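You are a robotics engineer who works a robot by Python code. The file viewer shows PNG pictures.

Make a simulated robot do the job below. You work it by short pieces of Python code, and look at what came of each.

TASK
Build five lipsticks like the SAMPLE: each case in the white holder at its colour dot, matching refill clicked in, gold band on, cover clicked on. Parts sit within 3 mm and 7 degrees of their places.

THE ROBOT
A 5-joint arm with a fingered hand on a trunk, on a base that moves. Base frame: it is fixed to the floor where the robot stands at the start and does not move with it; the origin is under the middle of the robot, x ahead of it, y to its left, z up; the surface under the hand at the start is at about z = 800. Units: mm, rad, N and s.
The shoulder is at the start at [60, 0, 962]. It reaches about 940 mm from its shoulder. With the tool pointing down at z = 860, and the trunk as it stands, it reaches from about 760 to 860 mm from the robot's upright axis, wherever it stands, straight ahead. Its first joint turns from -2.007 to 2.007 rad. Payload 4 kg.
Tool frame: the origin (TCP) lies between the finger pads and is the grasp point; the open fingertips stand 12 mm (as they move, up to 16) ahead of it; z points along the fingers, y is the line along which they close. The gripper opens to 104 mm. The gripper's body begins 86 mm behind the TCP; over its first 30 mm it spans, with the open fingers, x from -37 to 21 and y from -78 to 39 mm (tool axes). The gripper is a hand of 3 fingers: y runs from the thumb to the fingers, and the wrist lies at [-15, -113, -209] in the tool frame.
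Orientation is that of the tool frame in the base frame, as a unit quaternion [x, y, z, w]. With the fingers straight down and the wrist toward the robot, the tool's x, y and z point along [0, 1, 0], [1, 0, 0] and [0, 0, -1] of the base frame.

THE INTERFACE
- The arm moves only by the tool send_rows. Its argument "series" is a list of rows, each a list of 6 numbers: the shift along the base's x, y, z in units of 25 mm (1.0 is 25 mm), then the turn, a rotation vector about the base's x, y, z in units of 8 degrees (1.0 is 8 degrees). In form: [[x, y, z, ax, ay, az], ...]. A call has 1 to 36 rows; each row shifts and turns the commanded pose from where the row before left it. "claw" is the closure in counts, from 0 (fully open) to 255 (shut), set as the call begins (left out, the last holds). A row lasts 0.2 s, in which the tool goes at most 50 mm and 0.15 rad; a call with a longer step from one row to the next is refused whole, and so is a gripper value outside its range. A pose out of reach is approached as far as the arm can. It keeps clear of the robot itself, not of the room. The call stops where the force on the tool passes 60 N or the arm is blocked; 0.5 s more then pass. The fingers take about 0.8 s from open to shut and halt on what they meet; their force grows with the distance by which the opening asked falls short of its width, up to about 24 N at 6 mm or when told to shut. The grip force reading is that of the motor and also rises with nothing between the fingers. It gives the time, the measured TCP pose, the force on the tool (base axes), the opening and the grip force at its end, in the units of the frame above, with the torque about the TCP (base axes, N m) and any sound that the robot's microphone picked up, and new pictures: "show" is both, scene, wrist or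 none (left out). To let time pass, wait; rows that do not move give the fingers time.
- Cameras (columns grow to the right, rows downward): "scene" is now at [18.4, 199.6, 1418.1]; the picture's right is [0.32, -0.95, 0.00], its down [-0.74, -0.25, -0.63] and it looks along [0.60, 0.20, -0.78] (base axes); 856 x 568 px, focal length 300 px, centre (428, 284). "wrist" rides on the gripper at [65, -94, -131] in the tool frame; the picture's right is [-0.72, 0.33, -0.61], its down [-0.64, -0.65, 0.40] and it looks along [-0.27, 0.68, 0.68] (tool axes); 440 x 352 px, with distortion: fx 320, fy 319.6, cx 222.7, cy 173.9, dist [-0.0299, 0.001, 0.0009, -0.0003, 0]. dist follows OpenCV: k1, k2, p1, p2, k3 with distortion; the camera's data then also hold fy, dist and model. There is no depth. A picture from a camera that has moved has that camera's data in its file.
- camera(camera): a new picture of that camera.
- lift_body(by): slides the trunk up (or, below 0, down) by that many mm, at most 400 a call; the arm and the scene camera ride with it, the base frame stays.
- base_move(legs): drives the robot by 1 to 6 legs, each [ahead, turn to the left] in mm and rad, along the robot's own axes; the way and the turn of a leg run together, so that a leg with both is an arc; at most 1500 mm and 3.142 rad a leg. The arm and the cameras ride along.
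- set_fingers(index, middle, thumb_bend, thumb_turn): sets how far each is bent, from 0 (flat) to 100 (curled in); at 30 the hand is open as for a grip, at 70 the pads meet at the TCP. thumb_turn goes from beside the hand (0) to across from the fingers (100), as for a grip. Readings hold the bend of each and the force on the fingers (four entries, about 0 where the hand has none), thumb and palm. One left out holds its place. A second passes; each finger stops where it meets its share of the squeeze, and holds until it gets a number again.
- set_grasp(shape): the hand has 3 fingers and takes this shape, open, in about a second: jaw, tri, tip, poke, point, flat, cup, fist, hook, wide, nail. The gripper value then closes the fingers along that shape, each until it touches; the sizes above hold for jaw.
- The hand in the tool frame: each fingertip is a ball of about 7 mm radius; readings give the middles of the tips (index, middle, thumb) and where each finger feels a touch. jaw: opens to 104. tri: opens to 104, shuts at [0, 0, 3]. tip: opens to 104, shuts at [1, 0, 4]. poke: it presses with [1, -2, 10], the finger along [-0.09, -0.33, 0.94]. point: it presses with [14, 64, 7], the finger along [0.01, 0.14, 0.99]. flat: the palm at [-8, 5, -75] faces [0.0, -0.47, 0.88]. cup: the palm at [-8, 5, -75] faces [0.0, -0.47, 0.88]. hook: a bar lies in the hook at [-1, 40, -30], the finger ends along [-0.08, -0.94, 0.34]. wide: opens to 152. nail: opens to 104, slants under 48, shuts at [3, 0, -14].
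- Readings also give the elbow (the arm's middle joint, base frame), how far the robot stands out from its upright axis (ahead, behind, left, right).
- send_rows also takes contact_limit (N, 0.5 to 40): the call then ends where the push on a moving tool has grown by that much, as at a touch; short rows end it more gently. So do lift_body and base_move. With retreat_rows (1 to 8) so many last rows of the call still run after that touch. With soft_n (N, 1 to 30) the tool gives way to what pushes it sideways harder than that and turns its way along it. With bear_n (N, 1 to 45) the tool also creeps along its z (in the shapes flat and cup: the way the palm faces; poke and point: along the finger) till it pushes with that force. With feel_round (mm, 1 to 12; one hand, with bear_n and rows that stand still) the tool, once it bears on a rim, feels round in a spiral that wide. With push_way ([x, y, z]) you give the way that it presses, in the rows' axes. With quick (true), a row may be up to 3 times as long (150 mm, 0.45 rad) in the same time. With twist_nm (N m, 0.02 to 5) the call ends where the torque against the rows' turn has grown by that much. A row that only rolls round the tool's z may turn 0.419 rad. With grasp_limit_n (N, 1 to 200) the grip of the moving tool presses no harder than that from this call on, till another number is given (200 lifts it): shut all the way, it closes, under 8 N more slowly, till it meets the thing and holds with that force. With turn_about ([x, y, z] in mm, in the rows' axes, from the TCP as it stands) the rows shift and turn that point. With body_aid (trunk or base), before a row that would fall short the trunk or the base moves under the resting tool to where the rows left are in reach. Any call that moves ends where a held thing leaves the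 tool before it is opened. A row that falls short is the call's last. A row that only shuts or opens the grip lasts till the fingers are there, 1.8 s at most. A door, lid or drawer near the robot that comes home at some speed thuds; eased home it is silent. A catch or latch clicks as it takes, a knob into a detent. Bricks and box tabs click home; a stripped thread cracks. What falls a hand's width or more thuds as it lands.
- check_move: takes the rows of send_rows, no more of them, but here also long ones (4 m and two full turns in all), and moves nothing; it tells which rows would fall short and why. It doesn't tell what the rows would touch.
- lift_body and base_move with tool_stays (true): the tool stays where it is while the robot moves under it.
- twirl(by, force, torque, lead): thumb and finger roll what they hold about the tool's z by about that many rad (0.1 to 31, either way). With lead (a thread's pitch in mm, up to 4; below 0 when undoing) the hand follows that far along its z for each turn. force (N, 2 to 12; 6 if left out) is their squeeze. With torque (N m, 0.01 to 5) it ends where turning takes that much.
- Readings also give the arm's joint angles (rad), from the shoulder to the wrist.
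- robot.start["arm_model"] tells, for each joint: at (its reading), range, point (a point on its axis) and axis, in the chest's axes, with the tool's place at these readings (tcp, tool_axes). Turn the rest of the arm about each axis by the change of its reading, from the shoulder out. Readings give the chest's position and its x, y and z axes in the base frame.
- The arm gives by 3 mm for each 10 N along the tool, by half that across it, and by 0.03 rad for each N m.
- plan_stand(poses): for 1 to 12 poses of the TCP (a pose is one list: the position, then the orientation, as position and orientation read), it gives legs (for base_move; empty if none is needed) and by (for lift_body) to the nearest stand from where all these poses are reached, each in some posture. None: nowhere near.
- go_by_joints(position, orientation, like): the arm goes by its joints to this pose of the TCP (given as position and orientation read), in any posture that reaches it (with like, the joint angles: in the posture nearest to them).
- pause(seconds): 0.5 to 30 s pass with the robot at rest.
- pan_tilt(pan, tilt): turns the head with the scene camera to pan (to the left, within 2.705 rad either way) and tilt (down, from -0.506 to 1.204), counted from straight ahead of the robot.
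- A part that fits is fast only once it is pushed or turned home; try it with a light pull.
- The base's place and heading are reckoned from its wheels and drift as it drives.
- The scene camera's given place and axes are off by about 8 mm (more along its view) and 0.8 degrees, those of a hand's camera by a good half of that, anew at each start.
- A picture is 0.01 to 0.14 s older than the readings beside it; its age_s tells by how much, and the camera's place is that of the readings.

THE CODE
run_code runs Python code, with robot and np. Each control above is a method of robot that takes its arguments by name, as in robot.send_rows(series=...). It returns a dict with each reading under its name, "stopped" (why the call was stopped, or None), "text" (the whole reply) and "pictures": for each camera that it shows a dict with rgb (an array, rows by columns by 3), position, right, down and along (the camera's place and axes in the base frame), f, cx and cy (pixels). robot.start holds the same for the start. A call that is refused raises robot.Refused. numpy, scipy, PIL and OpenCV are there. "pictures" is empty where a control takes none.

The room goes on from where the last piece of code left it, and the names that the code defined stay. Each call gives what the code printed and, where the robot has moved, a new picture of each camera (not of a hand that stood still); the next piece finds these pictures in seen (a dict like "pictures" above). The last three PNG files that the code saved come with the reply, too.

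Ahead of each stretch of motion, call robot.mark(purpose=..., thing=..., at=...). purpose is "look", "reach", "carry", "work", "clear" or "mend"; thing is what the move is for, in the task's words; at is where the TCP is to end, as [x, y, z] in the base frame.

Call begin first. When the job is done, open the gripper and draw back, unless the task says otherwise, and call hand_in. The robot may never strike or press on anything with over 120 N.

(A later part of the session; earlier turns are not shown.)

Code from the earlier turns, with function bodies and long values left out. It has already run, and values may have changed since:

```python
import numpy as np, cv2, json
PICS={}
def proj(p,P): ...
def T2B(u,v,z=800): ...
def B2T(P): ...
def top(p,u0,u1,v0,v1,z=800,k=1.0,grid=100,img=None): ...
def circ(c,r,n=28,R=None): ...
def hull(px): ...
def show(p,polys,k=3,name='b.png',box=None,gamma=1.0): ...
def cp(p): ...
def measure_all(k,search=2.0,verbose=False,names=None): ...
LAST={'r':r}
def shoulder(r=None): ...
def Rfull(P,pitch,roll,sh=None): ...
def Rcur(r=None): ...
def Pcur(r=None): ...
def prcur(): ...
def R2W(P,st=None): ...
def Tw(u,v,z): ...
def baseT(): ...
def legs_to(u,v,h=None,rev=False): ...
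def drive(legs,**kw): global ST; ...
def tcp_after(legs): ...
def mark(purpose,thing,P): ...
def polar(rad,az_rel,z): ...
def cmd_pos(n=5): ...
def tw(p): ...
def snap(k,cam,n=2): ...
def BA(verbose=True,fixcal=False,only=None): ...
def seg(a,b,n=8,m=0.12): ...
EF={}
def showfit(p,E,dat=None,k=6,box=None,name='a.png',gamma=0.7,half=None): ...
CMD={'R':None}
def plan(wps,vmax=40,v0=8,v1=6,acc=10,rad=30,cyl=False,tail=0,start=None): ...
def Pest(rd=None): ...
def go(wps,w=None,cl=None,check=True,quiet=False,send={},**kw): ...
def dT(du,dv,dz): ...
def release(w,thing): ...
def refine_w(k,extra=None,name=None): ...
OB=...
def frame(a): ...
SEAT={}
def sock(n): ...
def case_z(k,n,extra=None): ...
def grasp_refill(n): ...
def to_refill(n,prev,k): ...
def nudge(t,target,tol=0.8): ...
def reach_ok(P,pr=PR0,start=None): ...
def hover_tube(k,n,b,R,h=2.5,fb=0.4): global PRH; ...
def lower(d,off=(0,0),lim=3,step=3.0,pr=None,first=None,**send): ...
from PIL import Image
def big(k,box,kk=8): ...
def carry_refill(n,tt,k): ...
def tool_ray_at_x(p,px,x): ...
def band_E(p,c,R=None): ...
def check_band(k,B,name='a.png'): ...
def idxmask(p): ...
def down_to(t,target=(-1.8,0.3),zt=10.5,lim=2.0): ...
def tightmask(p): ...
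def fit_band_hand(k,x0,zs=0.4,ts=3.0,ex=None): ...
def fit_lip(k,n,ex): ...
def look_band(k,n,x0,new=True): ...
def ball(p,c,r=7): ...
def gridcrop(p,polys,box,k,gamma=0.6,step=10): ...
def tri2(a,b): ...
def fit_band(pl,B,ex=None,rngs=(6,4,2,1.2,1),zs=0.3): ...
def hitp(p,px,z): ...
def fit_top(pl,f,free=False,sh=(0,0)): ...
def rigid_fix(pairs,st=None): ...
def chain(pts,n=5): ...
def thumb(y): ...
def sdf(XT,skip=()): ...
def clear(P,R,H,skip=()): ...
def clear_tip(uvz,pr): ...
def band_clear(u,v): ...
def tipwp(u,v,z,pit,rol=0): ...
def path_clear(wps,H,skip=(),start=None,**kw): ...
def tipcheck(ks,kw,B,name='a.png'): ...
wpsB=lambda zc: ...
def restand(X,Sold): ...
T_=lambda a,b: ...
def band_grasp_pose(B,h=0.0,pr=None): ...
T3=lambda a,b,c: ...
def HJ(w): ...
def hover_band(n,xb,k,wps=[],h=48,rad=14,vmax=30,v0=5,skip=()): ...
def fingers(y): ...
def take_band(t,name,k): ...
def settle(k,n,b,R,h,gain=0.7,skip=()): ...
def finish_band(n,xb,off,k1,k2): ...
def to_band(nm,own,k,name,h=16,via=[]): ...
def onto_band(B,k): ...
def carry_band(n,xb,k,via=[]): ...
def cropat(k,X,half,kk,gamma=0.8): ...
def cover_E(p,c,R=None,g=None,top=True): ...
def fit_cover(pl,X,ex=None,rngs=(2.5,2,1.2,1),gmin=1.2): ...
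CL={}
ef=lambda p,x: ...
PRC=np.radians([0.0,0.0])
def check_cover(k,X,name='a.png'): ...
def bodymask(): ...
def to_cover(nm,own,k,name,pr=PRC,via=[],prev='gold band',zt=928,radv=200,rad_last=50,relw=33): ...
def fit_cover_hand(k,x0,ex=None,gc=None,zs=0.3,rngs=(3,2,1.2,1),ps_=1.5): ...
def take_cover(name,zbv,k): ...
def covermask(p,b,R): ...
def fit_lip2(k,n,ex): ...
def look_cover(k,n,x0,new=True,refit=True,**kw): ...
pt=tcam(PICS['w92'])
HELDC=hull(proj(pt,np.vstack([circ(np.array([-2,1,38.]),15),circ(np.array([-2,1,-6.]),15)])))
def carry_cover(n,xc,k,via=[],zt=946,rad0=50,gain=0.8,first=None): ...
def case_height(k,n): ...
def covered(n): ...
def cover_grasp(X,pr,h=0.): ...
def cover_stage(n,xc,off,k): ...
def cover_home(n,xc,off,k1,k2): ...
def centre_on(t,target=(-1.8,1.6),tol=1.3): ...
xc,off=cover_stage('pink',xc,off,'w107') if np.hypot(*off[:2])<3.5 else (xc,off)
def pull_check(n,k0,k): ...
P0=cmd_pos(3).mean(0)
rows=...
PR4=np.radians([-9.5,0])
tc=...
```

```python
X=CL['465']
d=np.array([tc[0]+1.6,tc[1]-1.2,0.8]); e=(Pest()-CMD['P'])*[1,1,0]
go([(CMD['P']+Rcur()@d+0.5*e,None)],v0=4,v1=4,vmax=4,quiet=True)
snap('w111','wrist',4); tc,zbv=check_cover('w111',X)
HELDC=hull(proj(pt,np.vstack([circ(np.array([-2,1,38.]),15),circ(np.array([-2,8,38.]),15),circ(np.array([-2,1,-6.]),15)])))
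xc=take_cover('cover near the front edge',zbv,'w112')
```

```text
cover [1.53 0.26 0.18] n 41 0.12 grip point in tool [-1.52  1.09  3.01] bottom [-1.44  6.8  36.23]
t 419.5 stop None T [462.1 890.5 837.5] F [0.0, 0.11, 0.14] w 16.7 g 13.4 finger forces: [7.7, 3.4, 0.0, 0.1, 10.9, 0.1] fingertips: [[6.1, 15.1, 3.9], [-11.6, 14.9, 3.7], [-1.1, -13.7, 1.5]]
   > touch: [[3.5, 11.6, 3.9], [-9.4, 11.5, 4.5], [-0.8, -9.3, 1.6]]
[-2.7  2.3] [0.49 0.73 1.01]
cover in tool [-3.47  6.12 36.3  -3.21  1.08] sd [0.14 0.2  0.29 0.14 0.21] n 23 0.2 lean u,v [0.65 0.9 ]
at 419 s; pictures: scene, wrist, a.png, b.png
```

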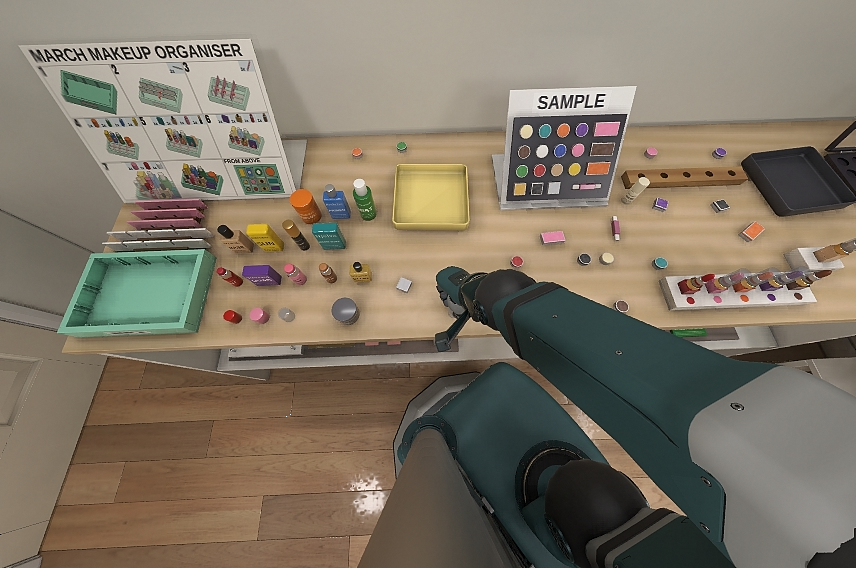

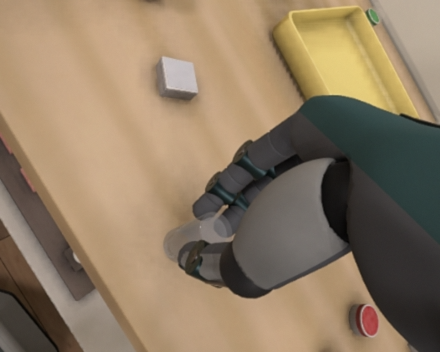

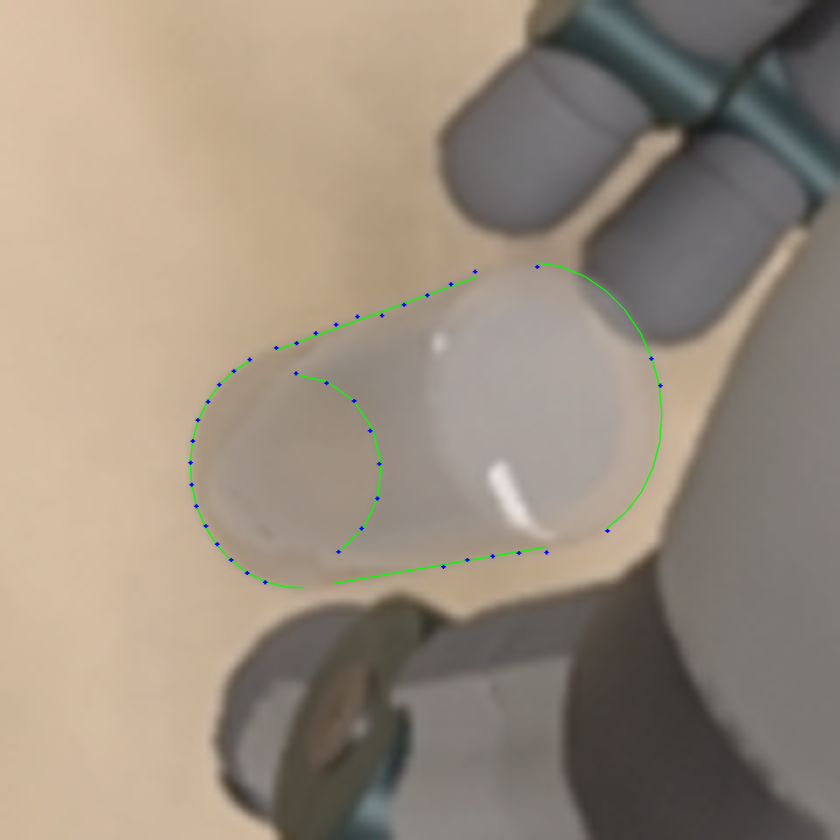

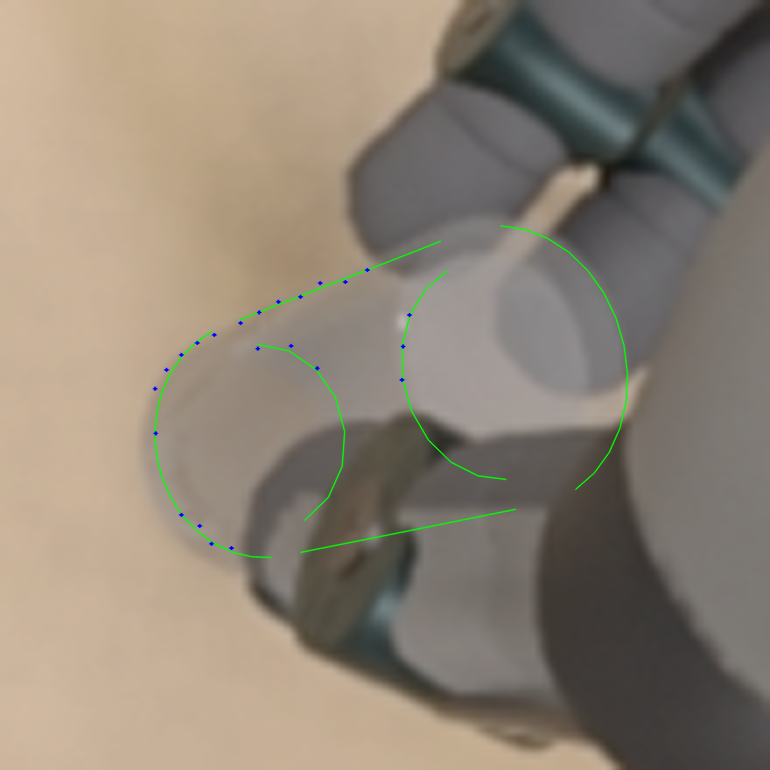

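```python
def best_cover_fit(k,x0,gc=None,name='b.png'):
    import io,contextlib
    res=[]
    for dx,dy in [(0,0),(0,-2),(1.5,-1),(-1.5,-1.5),(0,-4),(0,2),(1.5,1),(-1.5,1)]:
        xx=np.array(x0,float)+[dx,dy,0,0,0]
        with contextlib.redirect_stdout(io.StringIO()): b,R,x,E,D=fit_cover_hand(k,xx,gc=gc,ps_=3)
        p=cp(PICS[k]); u=proj(p,np.vstack([e[0] for e in E])); r_=np.abs(((u-D[0])*D[1]).sum(1)); sc=((D[2]>0)*np.exp(-(r_/0.35)**2)).sum()
        res.append((round(sc,1),x.round(2).tolist(),E,D))
    res.sort(key=lambda a:-a[0]); print([a[:2] for a in res[:5]])
    showfit(cp(PICS[k]),res[0][2],res[0][3],k=7,half=55,name=name); return np.array(res[0][1])
xc=best_cover_fit('w112',xc,gc=np.array([-3.2,1.6]))
```

```text
[(np.float64(22.4), [-2.87, 4.02, 36.26, -2.0, 1.38]), (np.float64(22.2), [-2.87, 4.0, 36.25, -1.99, 1.38]), (np.float64(21.2), [-2.78, 4.08, 36.29, -2.81, 0.9]), (np.float64(21.2), [-2.78, 4.07, 36.28, -2.8, 0.91]), (np.float64(20.5), [-2.79, 4.13, 36.32, -2.82, 0.7])]
at 419 s; pictures: b.png
```

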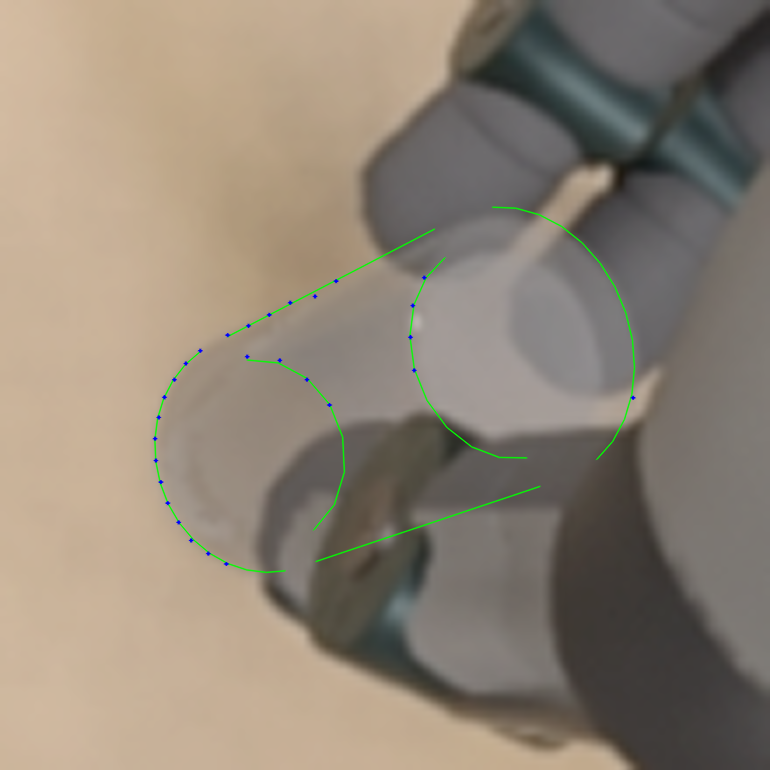

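```python
OB.pop('cover465'); xc=np.array([-2.8,3.6,36.3,-2.6,1.3]); P0=cmd_pos(3).mean(0)
b,R,xc,off=carry_cover('red',xc,'w113',via=[Tw(560,720,947)],gain=1.0,rad0=50,zt=947,first=P0+dT(12,-4,85))
xc=best_cover_fit('w113',xc); b,R,xc,off=look_cover('w113','red',xc,new=False,ps_=0.6)
```

```text
pr [-4.   0.6]
at the bottom (np.float64(10.7), 'L_pink', [-11.0, 33.0, -15.0])
(np.float64(32.3), 'L_pink', [-3.0, 4.0, 27.0], [492.0, 405.0, 927.0])
t 423.9 stop None T [493.1 402.9 925.6] F [-0.4, 0.0, -0.6] w 15.1 g 18.4
   > touch: [[4.3, 10.8, 4.4], [-9.0, 10.1, 3.9], [-1.2, -8.8, 1.0]]
   rows 20 err uvz [ 0.9 -2.1 -1. ] pr [-4.49  0.51] yaw -47.9
[10.8, 7.3, 0.0, 0.0, 15.1, 0.1]
dp [ 0.44 -0.13 -0.99  0.   -0.01  0.01] n 56 med 0.12
touch centre [-1.9  2. ]
cover in tool [-2.83  3.11 36.41 -2.28  0.75] sd [0.1  0.17 0.28 0.12 0.2 ] n 25 0.09 lean u,v [0.78 0.23]
red case off pocket [-0.35 -0.46] yaw 0.4 z 838.82 n 16 0.16
tube top - case [ 1.25  0.1  28.41] n 39 0.14
cover bottom - axis, above case [ 0.46 -2.55 49.07]
[(np.float64(20.4), [-2.84, 3.14, 36.45, -2.29, 0.77]), (np.float64(20.4), [-2.84, 3.12, 36.44, -2.28, 0.76]), (np.float64(20.4), [-2.84, 3.14, 36.46, -2.29, 0.77]), (np.float64(20.4), [-2.84, 3.13, 36.45, -2.29, 0.76]), (np.float64(20.4), [-2.85, 3.14, 36.46, -2.29, 0.77])]
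touch centre [-1.9  2. ]
cover in tool [-2.86  3.16 36.51 -2.31  0.81] sd [0.1  0.17 0.27 0.12 0.2 ] n 25 0.08 lean u,v [0.79 0.22]
red case off pocket [-0.3  -0.41] yaw 0.6 z 838.83 n 14 0.14
tube top - case [ 1.21  0.05 28.41] n 39 0.14
cover bottom - axis, above case [ 0.45 -2.64 48.96]
at 424 s; pictures: scene, wrist, b.png, a.png
```

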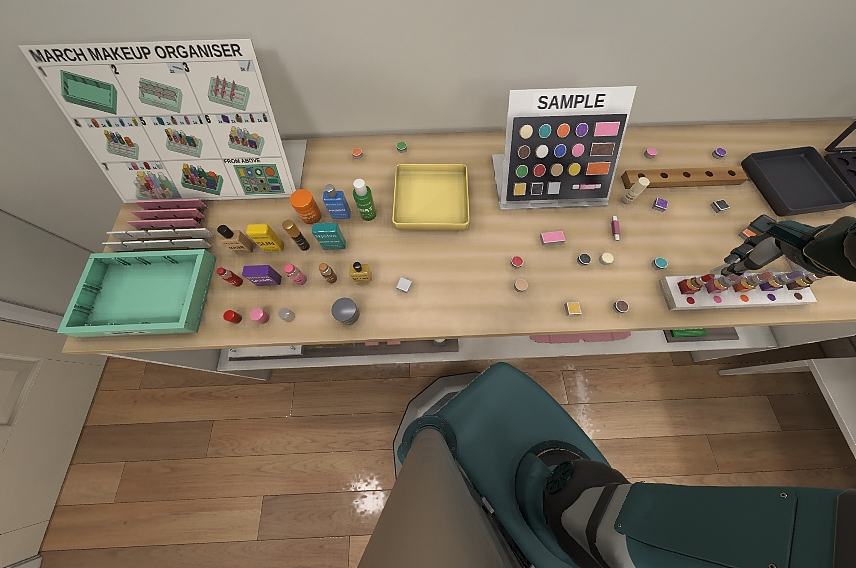

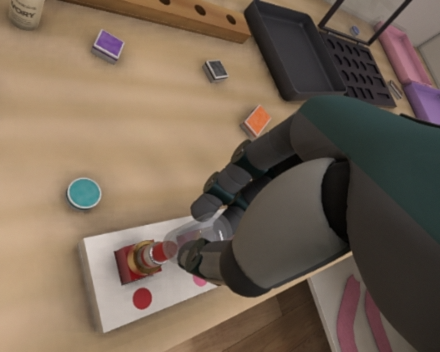

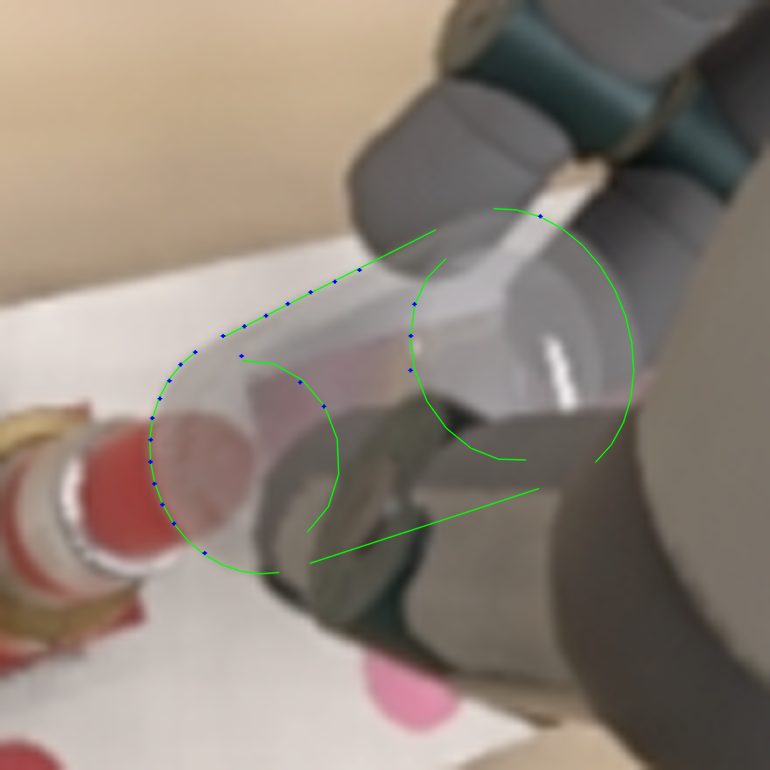

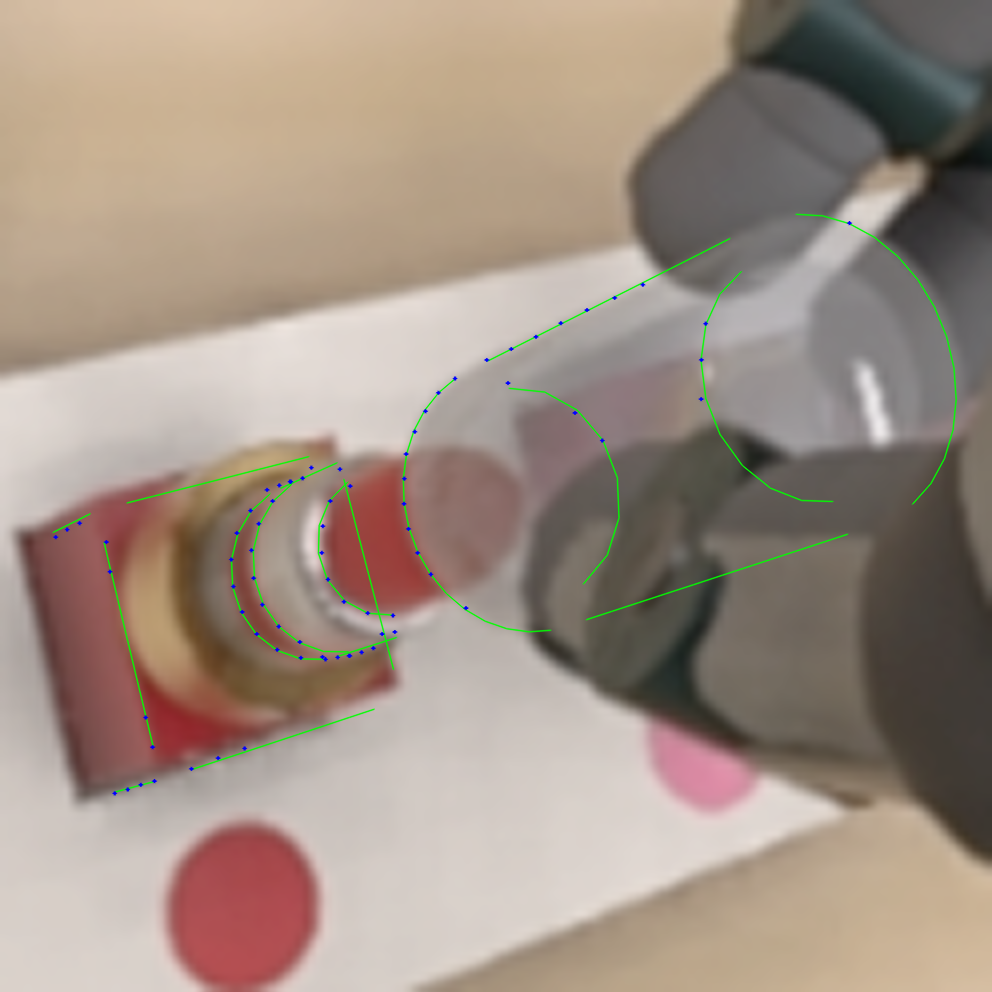

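```python
SEAT['red'][0]+=0.75; SEAT['red'][2]=-1.0; off[0]-=0.65
xc,off=cover_stage('red',xc,off,'w114')
```

```text
t 425.9 stop None T [493.1 404.9 907.8] F [0.5, -0.6, -0.5] w 15.1 g 17.4
   > touch: [[4.2, 11.0, 3.9], [-8.0, 11.5, 3.8], [-0.9, -8.9, 2.4]]
   rows 8 err uvz [-0.6 -0.2 -0.5] pr [-4.41  0.53] yaw -47.81
went down 18.4 fingers [10.9, 7.3, 0.1, 0.0, 15.1, 0.0]
dp [ 0.61 -0.61 -0.86 -0.01 -0.02  0.  ] n 51 med 0.1
touch centre [-2.2  2.2]
cover in tool [-3.39  4.45 36.32 -2.53  0.88] sd [0.11 0.17 0.27 0.13 0.2 ] n 23 0.11 lean u,v [-0.34  2.15]
red case off pocket [ 0.97 -0.55] yaw 0.3 z 838.95 n 13 0.07
tube top - case [-0.08  0.23 28.36] n 32 0.16
cover bottom - axis, above case [ 0.56 -2.21 31.32]
with earlier in-hand pose [ 0.09 -0.89 31.24]
at 426 s; pictures: scene, wrist, a.png
```

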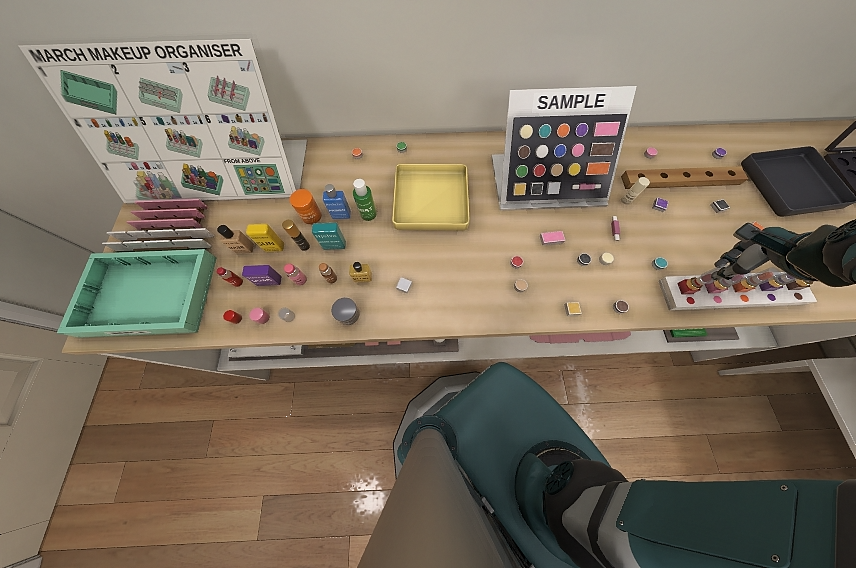

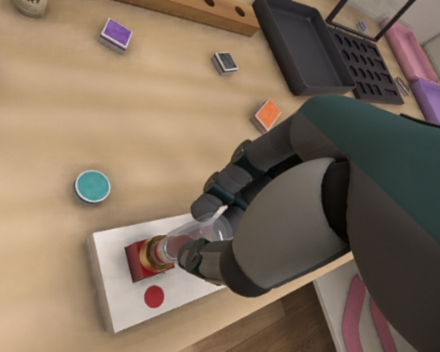

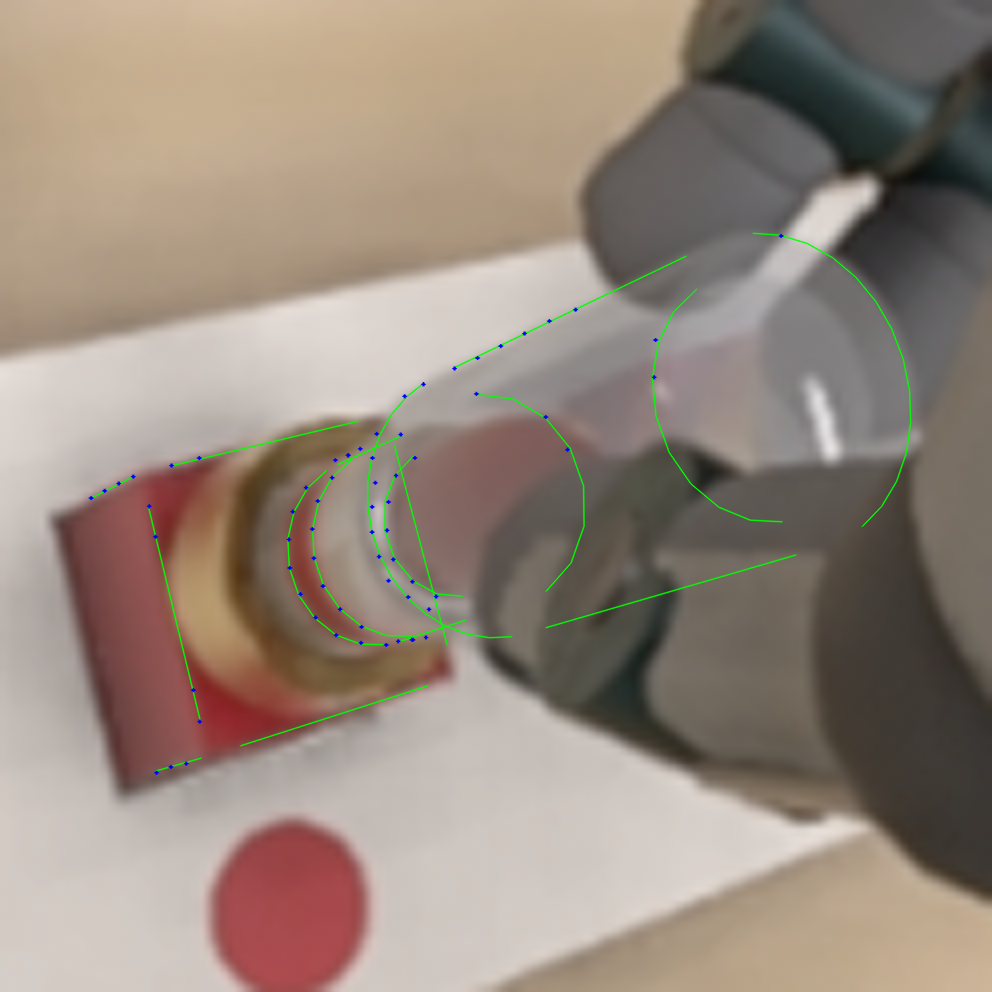

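```python
xc=np.array([-2.86,3.16,36.45,-2.31,0.81]); off=np.array([0.1,-1.05,31.25])
cover_home('red',xc,off,'w115','w116')
```

```text
t 428.6 stop stopped in row 10: the force on the tool changed by as much as was asked; the commanded pose now lies on the row's line, as far along as the tool got T [494.4 406.1 886.7] F [-0.7, -1.1, 2.5] w 15.1 g 18.1
   > touch: [[4.4, 9.4, 3.3], [-8.0, 11.1, 4.8], [-0.9, -9.5, 2.2]]
   > heard: snap
   > stopped in row 10: the force on the tool changed by as much as was asked; the commanded pose now lies on the row's line, as far along as the tool got
   rows 10 err uvz [0.9 0.3 3.7] pr [-4.42  0.76] yaw -47.65
went down 21.9 fingers [11.0, 8.0, 0.0, 0.0, 16.2, 0.0]
dp [ 0.22 -0.69 -1.06 -0.   -0.01 -0.01] n 49 med 0.11
bottom above case (if no slip) [ 0.69  0.48 10.21] snap True
t 429.3 stop None T [493.8 406.5 890.2] F [0.5, 0.0, -1.0] w 15.1 g 18.4
   > touch: [[3.9, 9.5, 3.5], [-7.8, 11.1, 4.8], [-1.2, -8.9, 1.7]]
   rows 2 err uvz [ 0.4  0.7 -0.4] pr [-4.5   0.67] yaw -47.65
dp [ 0.36 -0.66 -1.13  0.   -0.01 -0.01] n 48 med 0.13
hand rose 3.1
t 431.0 stop stopped in row 4: the force on the tool changed by as much as was asked; the commanded pose now lies on the row's line, as far along as the tool got T [493.7 406.5 887.2] F [-0.3, 0.8, 1.8] w 15.0 g 18.2
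   > touch: [[3.0, 10.9, 3.8], [-7.5, 10.4, 4.8], [-0.2, -9.7, 0.9]]
   > stopped in row 4: the force on the tool changed by as much as was asked; the commanded pose now lies on the row's line, as far along as the tool got
   rows 4 err uvz [0.4 0.8 3.5] pr [-4.42  0.71] yaw -47.65
went down 4.0 fingers [12.6, 9.0, 0.1, 0.0, 15.6, 0.1]
at 431 s; pictures: scene, wrist, a.png
```

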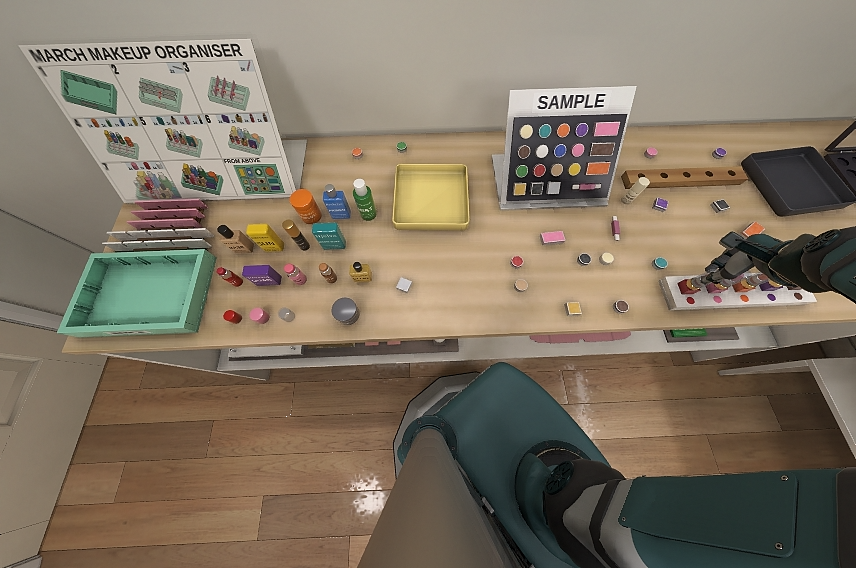

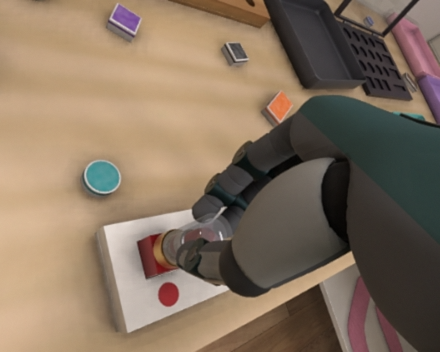

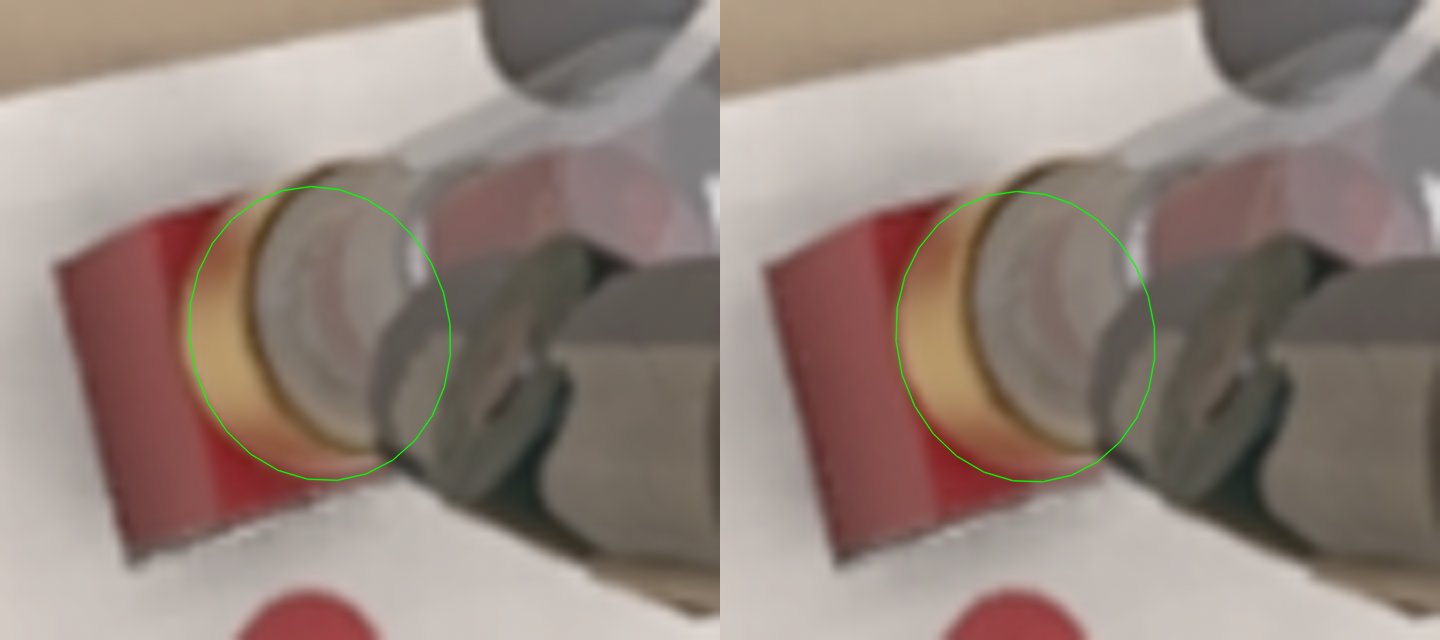

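```python
p25=cp(PICS['s25']); X=hitp(p25,(623,157),821); X[2]=800; x=fit_cover([p25,cp(PICS['s26'])] if False else [p25],X); print(B2T(X).round(1),x.round(1),EF['n'],EF['rms']); CL['580']=T2B(x[0],x[1],800.)
Image.fromarray(gridcrop(p25,[proj(p25,e[0]) for e in cover_E(p25,CL['580'])],(470,60,770,300),4,gamma=0.8,step=20)).save('a.png')
Image.fromarray(top(p25,150,1000,-650,250,z=800,k=1.2)).save('b.png') if top(p25,150,160,0,10).dtype==np.uint8 else Image.fromarray(np.clip(top(p25,150,1000,-650,250,z=800,k=1.2),0,255).astype(np.uint8)).save('b.png')
for px in [(546,178),(599,149),(649,195),(590,227)]: print('teal rim',B2T(hitp(p25,px,830)).round(0))
```

```text
[ 583.5 -328.4  800. ] [ 581.9 -320.4  800. ] 47 0.08557050947707293
teal rim [ 619. -109.  830.]
teal rim [ 629. -283.  830.]
teal rim [ 462. -290.  830.]
teal rim [ 460. -111.  830.]
at 431 s; pictures: a.png, b.png
```

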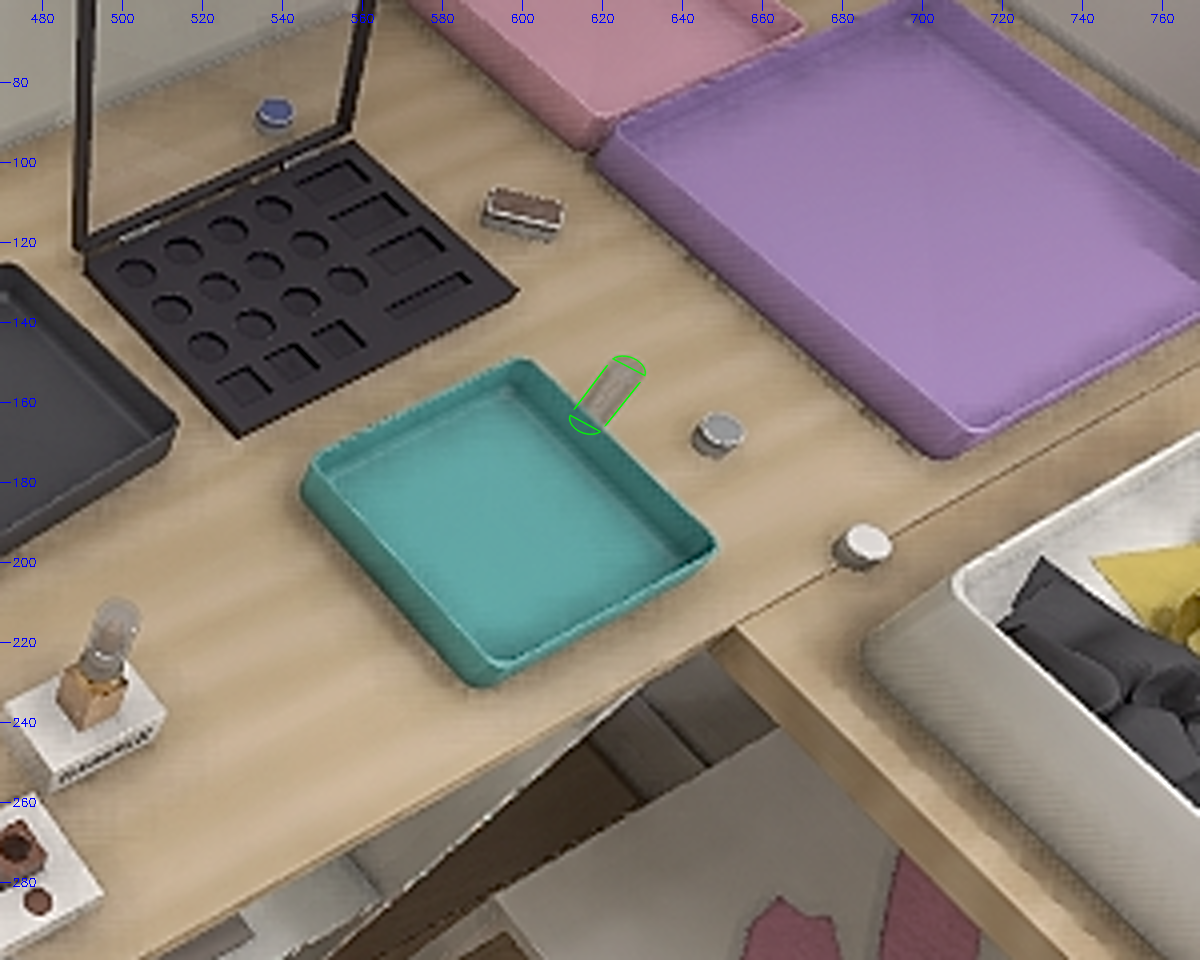

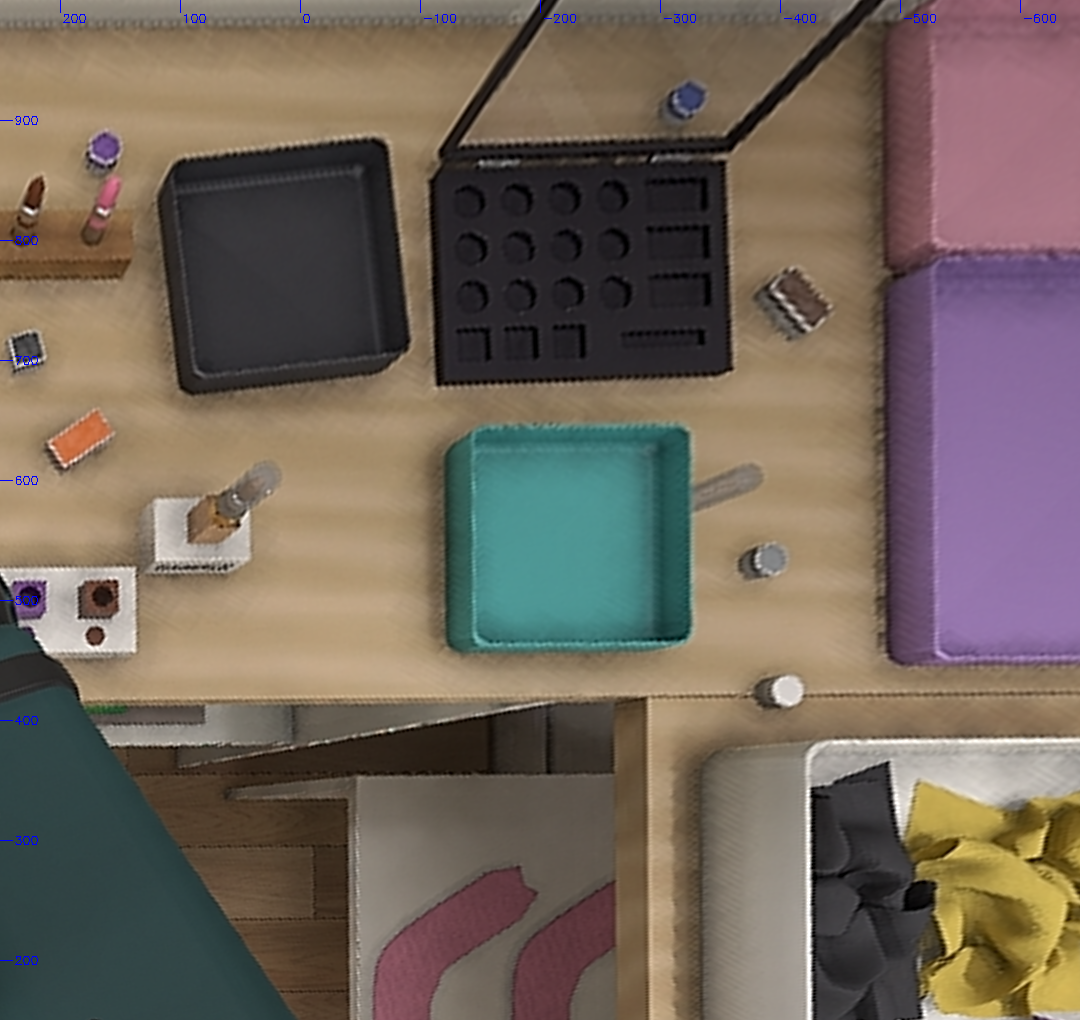

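```python
OB['tealtray']=[(456,632,-293,-107,30)]; OB['greypan']=[(530,-376,13,14)]; OB['palette']=[(678,875,-360,-108,16),(850,900,-360,-108,210)]
OB['blacktray']=[(670,880,-90,118,32)]; OB['purpletray']=[(445,775,-900,-488,32)]; OB['basket']=[(-100,385,-900,-335,95)]; OB['cover580']=[(582,-320.4,11.3,42.7)]
OB['sample']=[(548,96,13,116),(523,585,45,134,30)]
P0=cmd_pos(3).mean(0); Gt=polar(500,31,945)
wps=[(np.r_[P0[:2],935],None),(Gt,PRC)]
c=path_clear(wps,HJ(37),rad=22,skip=('L_red','holder')); print(c,B2T(R2W(Gt)).round(0)); assert c[0]>8
legs=legs_to(113,312); print(legs)
release(35,'cover')
mark('clear','cover',Gt)
r=go(wps,rad=22,v0=7,vmax=40,v1=8,acc=8)
snap('w117','wrist',4); snap('s37','scene',4)
mark('reach','cover by the teal tray',tcp_after(legs))
r=drive(legs); CMD['R']=None
snap('s38','scene',5); snap('w118','wrist',4)
measure_all('s38',8); BA(False); measure_all('s38',2,True); BA(); print('base',baseT().round(1),'shoulder',B2T(R2W(shoulder())).round(1))
```

```text
(np.float64(12.6), 'L_pink', [-11.0, 33.0, -10.0], [493.0, 406.0, 891.0]) [617. 553. 945.]
[[0.0, -0.6456268024720422], [483.95163845666787, 0.0]]
t 432.1 stop None T [493.6 406.6 886.5] F [-0.01, -0.29, 0.68] w 34.9 g 0.0 finger forces: [0.1, 0.1, 0.0, 0.0, 0.1, 0.1]
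t 435.2 stop None T [617.  555.8 943.9] F [0.3, -0.6, 1.2] w 35.4 g 0.1
   rows 10 err uvz [ 0.4  3.  -1.1] pr [0.16 0.12] yaw -24.52
t 439.8 stop None T [ 392.9 -147.6  945.2] F [0.5, 0.2, -1.4] w 35.4 g 0.1 robot x, y, heading: [-86.4, 331.4, -0.879] stands out: [550.0, 286.0, 326.0, 326.0]
base [125.7 334.3 -89. ]
s38 P_pink [ 0.2 -0. ] 1.02 11.1 0.01 True
s38 P_purple [ 0. -0.] 1.07 14.8 0.01 True
s38 P_teal [0.1 0.1] 1.04 16.2 0.01 True
s38 P_cream [0.1 0. ] 0.99 8.4 0.0 True
s38 P_brown [0.1 0.1] 1.04 16.9 0.01 True
s38 P_black [0.1 0.1] 1.03 23.0 0.01 True
s38 P_red [0.1 0.1] 1.03 18.2 0.01 True
s38 P_tan [0.1 0.1] 1.02 10.5 0.01 True
s38 P_blue [0.  0.1] 1.08 12.1 0.03 True
s38 P_gray [0. 0.] 1.06 16.5 0.01 True
s38 P_white [5.7 1.2] 0.91 18.4 0.72 False
s38 D_red [ 0. -0.] 1.02 22.9 0.03 True
s38 D_pink [-0. -0.] 1.03 17.7 0.04 True
s38 D_orange [-0. -0.] 1.02 16.5 0.03 True
s38 D_purple [-0.  0.] 1.0 23.8 0.01 True
s38 D_brown [ 0. -0.] 1.01 22.8 0.04 True
scene [-0.05  0.51 -9.01  0.91 -0.28 -0.33] wrist [ 5.08  0.87 -6.87 -0.35  0.59  0.02] sd [0.32 0.29 0.38 0.05 0.05 0.04]
stand 12 [-9.14  4.72 -2.75] [0.18 0.28 0.03]
{'s38': (15, 0.07)}
z pans 814.02 z holder 823.01 z sockets 832.62
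base [123.  329.5 -89.5] shoulder [123.5 269.5 962.4]
at 440 s; pictures: scene, wrist
```

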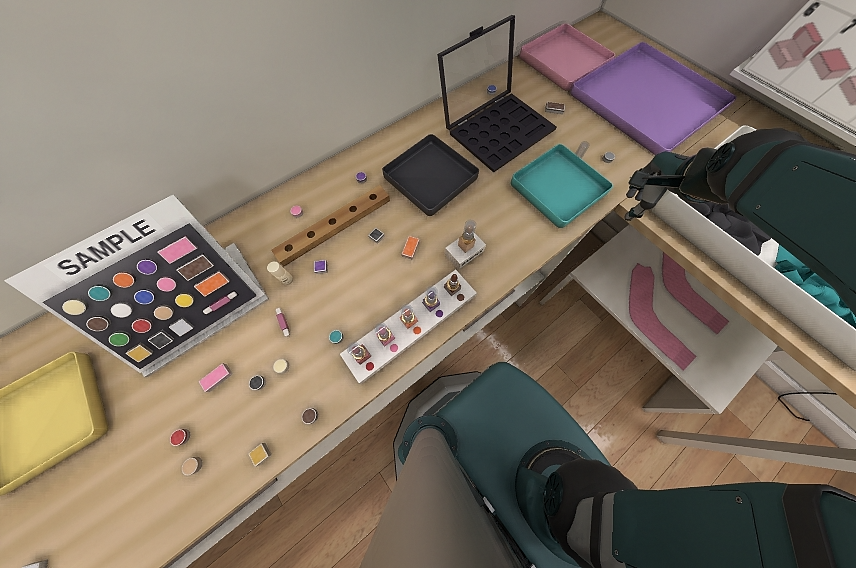

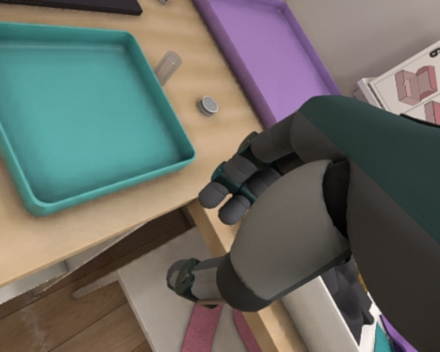

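```python
ps=cp(PICS['s38']); pw=cp(PICS['w118'])
def rimE(p,x):
    # x: v at u=470, v at u=620, height
    return [seg(T2B(475.,x[0],x[2]),T2B(615.,x[1],x[2]),16)]
Image.fromarray(np.hstack([gridcrop(pw,[proj(pw,rimE(pw,[-292,-289,830])[0][0])]+[proj(pw,e[0]) for e in cover_E(pw,CL['580'])],(110,15,230,175),6,step=20),gridcrop(ps,[proj(ps,rimE(ps,[-292,-289,830])[0][0])]+[proj(ps,e[0]) for e in cover_E(ps,CL['580'])],(550,125,630,205),12,step=10)])).save('a.png')
```

```text
at 440 s; pictures: a.png
```

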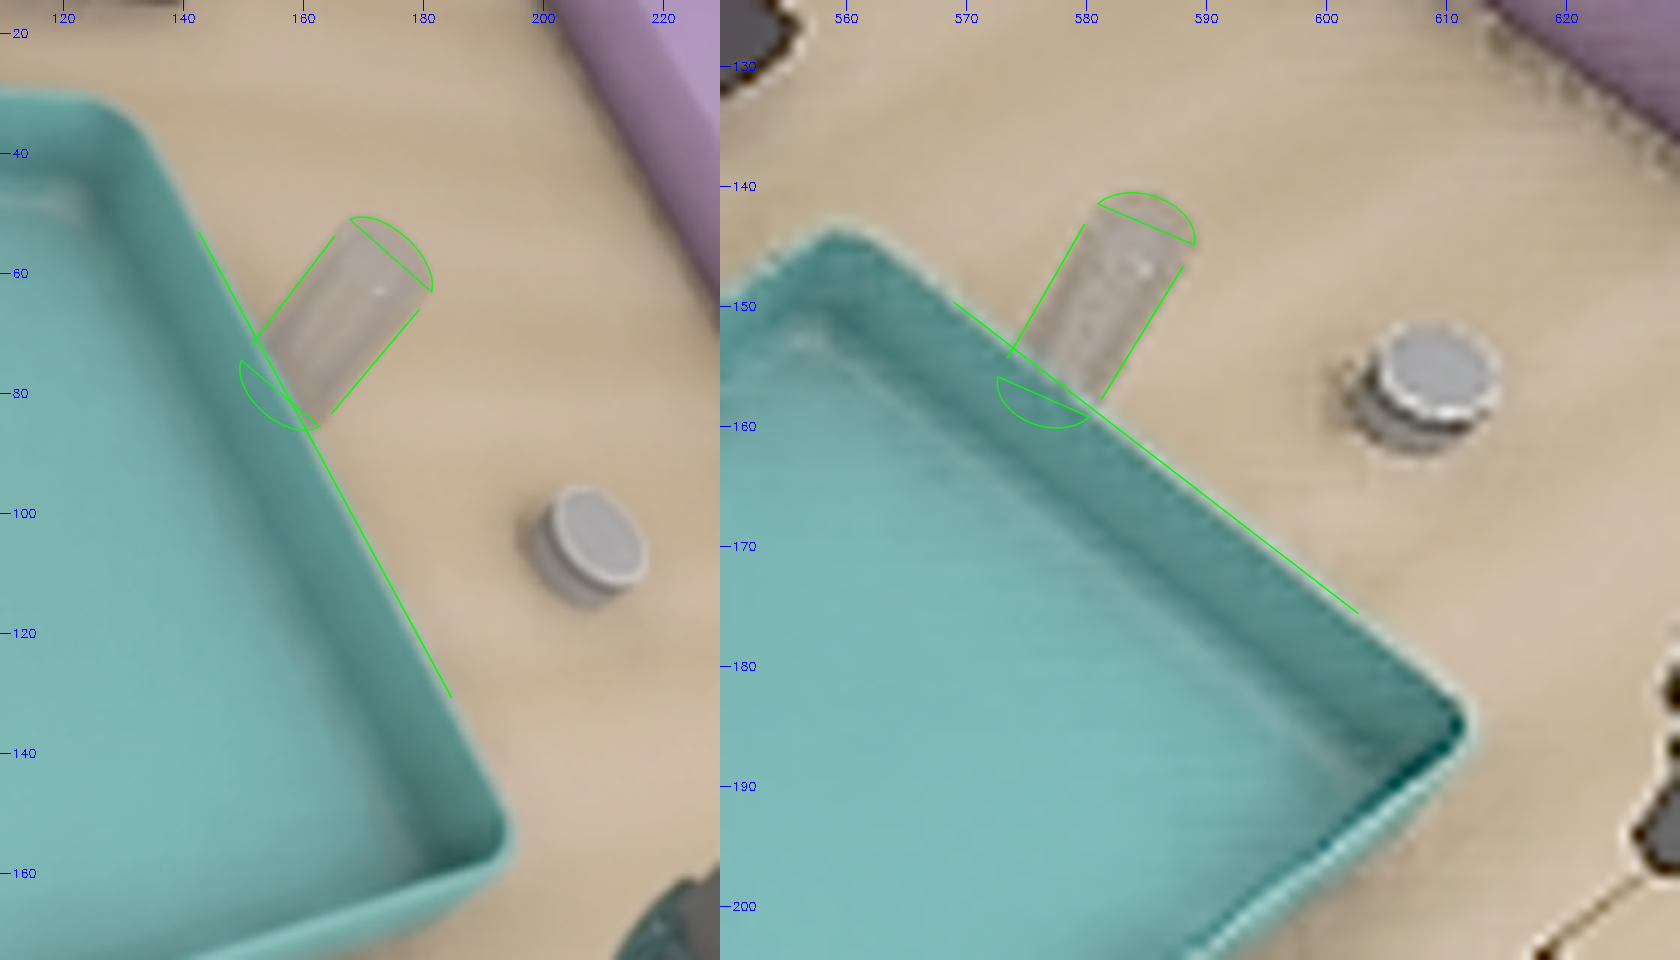

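```python
print(PRC, np.degrees(PRC), OB['tealtray'], OB['cover580'])
X=CL['580']
for pitch in [0,-2,-4,2]:
  for h in [0,2.5]:
    pr=np.array(PRC)+np.radians([pitch,0])
    G=cover_grasp(X,pr,h)
    print(pitch,h,G.round(1),[ (w,clear(G,Rfull(G,*pr)[0],HJ(w),skip=('cover580',))) for w in (31,33,37)])
print(Pcur(), B2T(Pcur()), np.degrees(prcur()))
```

```text
[0. 0.] [0. 0.] [(456, 632, -293, -107, 30)] [(582, -320.4, 11.3, 42.7)]
0 0 [678.2 120.1 837.5] [(31, (np.float64(-0.2), 'tealtray', [0.0, -22.0, 4.0])), (33, (np.float64(-0.9), 'tealtray', [0.0, -24.0, 4.0])), (37, (np.float64(-2.2), 'tealtray', [0.0, -26.0, 4.0]))]
0 2.5 [678.2 120.1 840. ] [(31, (np.float64(1.3), 'tealtray', [0.0, -22.0, 4.0])), (33, (np.float64(0.7), 'tealtray', [0.0, -24.0, 4.0])), (37, (np.float64(-0.4), 'tealtray', [0.0, -26.0, 4.0]))]
-2 0 [678.3 120.1 837.5] [(31, (np.float64(0.3), 'tealtray', [0.0, -22.0, 4.0])), (33, (np.float64(-0.4), 'tealtray', [0.0, -24.0, 4.0])), (37, (np.float64(-1.5), 'tealtray', [0.0, -26.0, 4.0]))]
-2 2.5 [678.3 120.1 840. ] [(31, (np.float64(1.8), 'tealtray', [0.0, -22.0, 4.0])), (33, (np.float64(1.3), 'tealtray', [0.0, -24.0, 4.0])), (37, (np.float64(0.4), 'tealtray', [0.0, -26.0, 4.0]))]
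-4 0 [678.5 120.  837.6] [(31, (np.float64(0.8), 'tealtray', [0.0, -22.0, 4.0])), (33, (np.float64(0.2), 'tealtray', [0.0, -24.0, 4.0])), (37, (np.float64(-0.8), 'tealtray', [0.0, -26.0, 4.0]))]
-4 2.5 [678.5 120.  840.1] [(31, (np.float64(2.5), 'tealtray', [0.0, -22.0, 4.0])), (33, (np.float64(2.0), 'tealtray', [0.0, -24.0, 4.0])), (37, (np.float64(1.2), 'tealtray', [0.0, -26.0, 4.0]))]
2 0 [678.1 120.1 837.5] [(31, (np.float64(-0.6), 'tealtray', [0.0, -22.0, 4.0])), (33, (np.float64(-1.3), 'tealtray', [0.0, -24.0, 4.0])), (37, (np.float64(-2.7), 'tealtray', [0.0, -26.0, 4.0]))]
2 2.5 [678.1 120.1 840. ] [(31, (np.float64(0.7), 'tealtray', [0.0, -22.0, 4.0])), (33, (np.float64(0.1), 'tealtray', [0.0, -24.0, 4.0])), (37, (np.float64(-1.1), 'tealtray', [0.0, -26.0, 4.0]))]
[421.4 122.4 945.6] [ 412.08059122 -150.8287318   945.6       ] [0.15924906 0.03324007]
at 440 s; pictures: none, as the robot has not moved
```

```python
OB['tealtray']=[(456,632,-290.5,-107,30)]
X=CL['580']
for pitch in [-2,-3,-4]:
    pr=np.radians([pitch,0]); h=2.5
    G=cover_grasp(X,pr,h)
    print(pitch,[ (w,clear(G,Rfull(G,*pr)[0],HJ(w),skip=('cover580',))) for w in (30,33)],reach_ok(G,pr), polar(G) if callable(polar) else '')
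    for dzz in (6,51,100):
        Gb=cover_grasp(sock('brown')+[0,0,dzz],pr,h)
        print('   brown',dzz,Gb.round(1),clear(Gb,Rfull(Gb,*pr)[0],HJ(34),skip=('L_brown',)),reach_ok(Gb,pr))
pr=np.radians([-3,0]); G=cover_grasp(X,pr,2.5)
wps=[(np.r_[G[:2],935],pr),(G+[0,0,27],pr)]
print(path_clear(wps,HJ(31),rad=[70],skip=('cover580',)), path_clear(wps,HJ(31),rad=[70],skip=[m for m in OB if m!='cover580']))
rows=plan(wps,rad=[70],v0=8,vmax=46,v1=2,acc=6.5); print(len(rows),robot.check_move(series=rows)['text'][:200])
```

```text
Traceback (most recent call last):
  File "code192", line 6, in <module>
    print(pitch,[ (w,clear(G,Rfull(G,*pr)[0],HJ(w),skip=('cover580',))) for w in (30,33)],reach_ok(G,pr), polar(G) if callable(polar) else '')
                                                                                                          ~~~~~^^^
TypeError: polar() missing 2 required positional arguments: 'az_rel' and 'z'
at 440 s; pictures: scene, wrist
```

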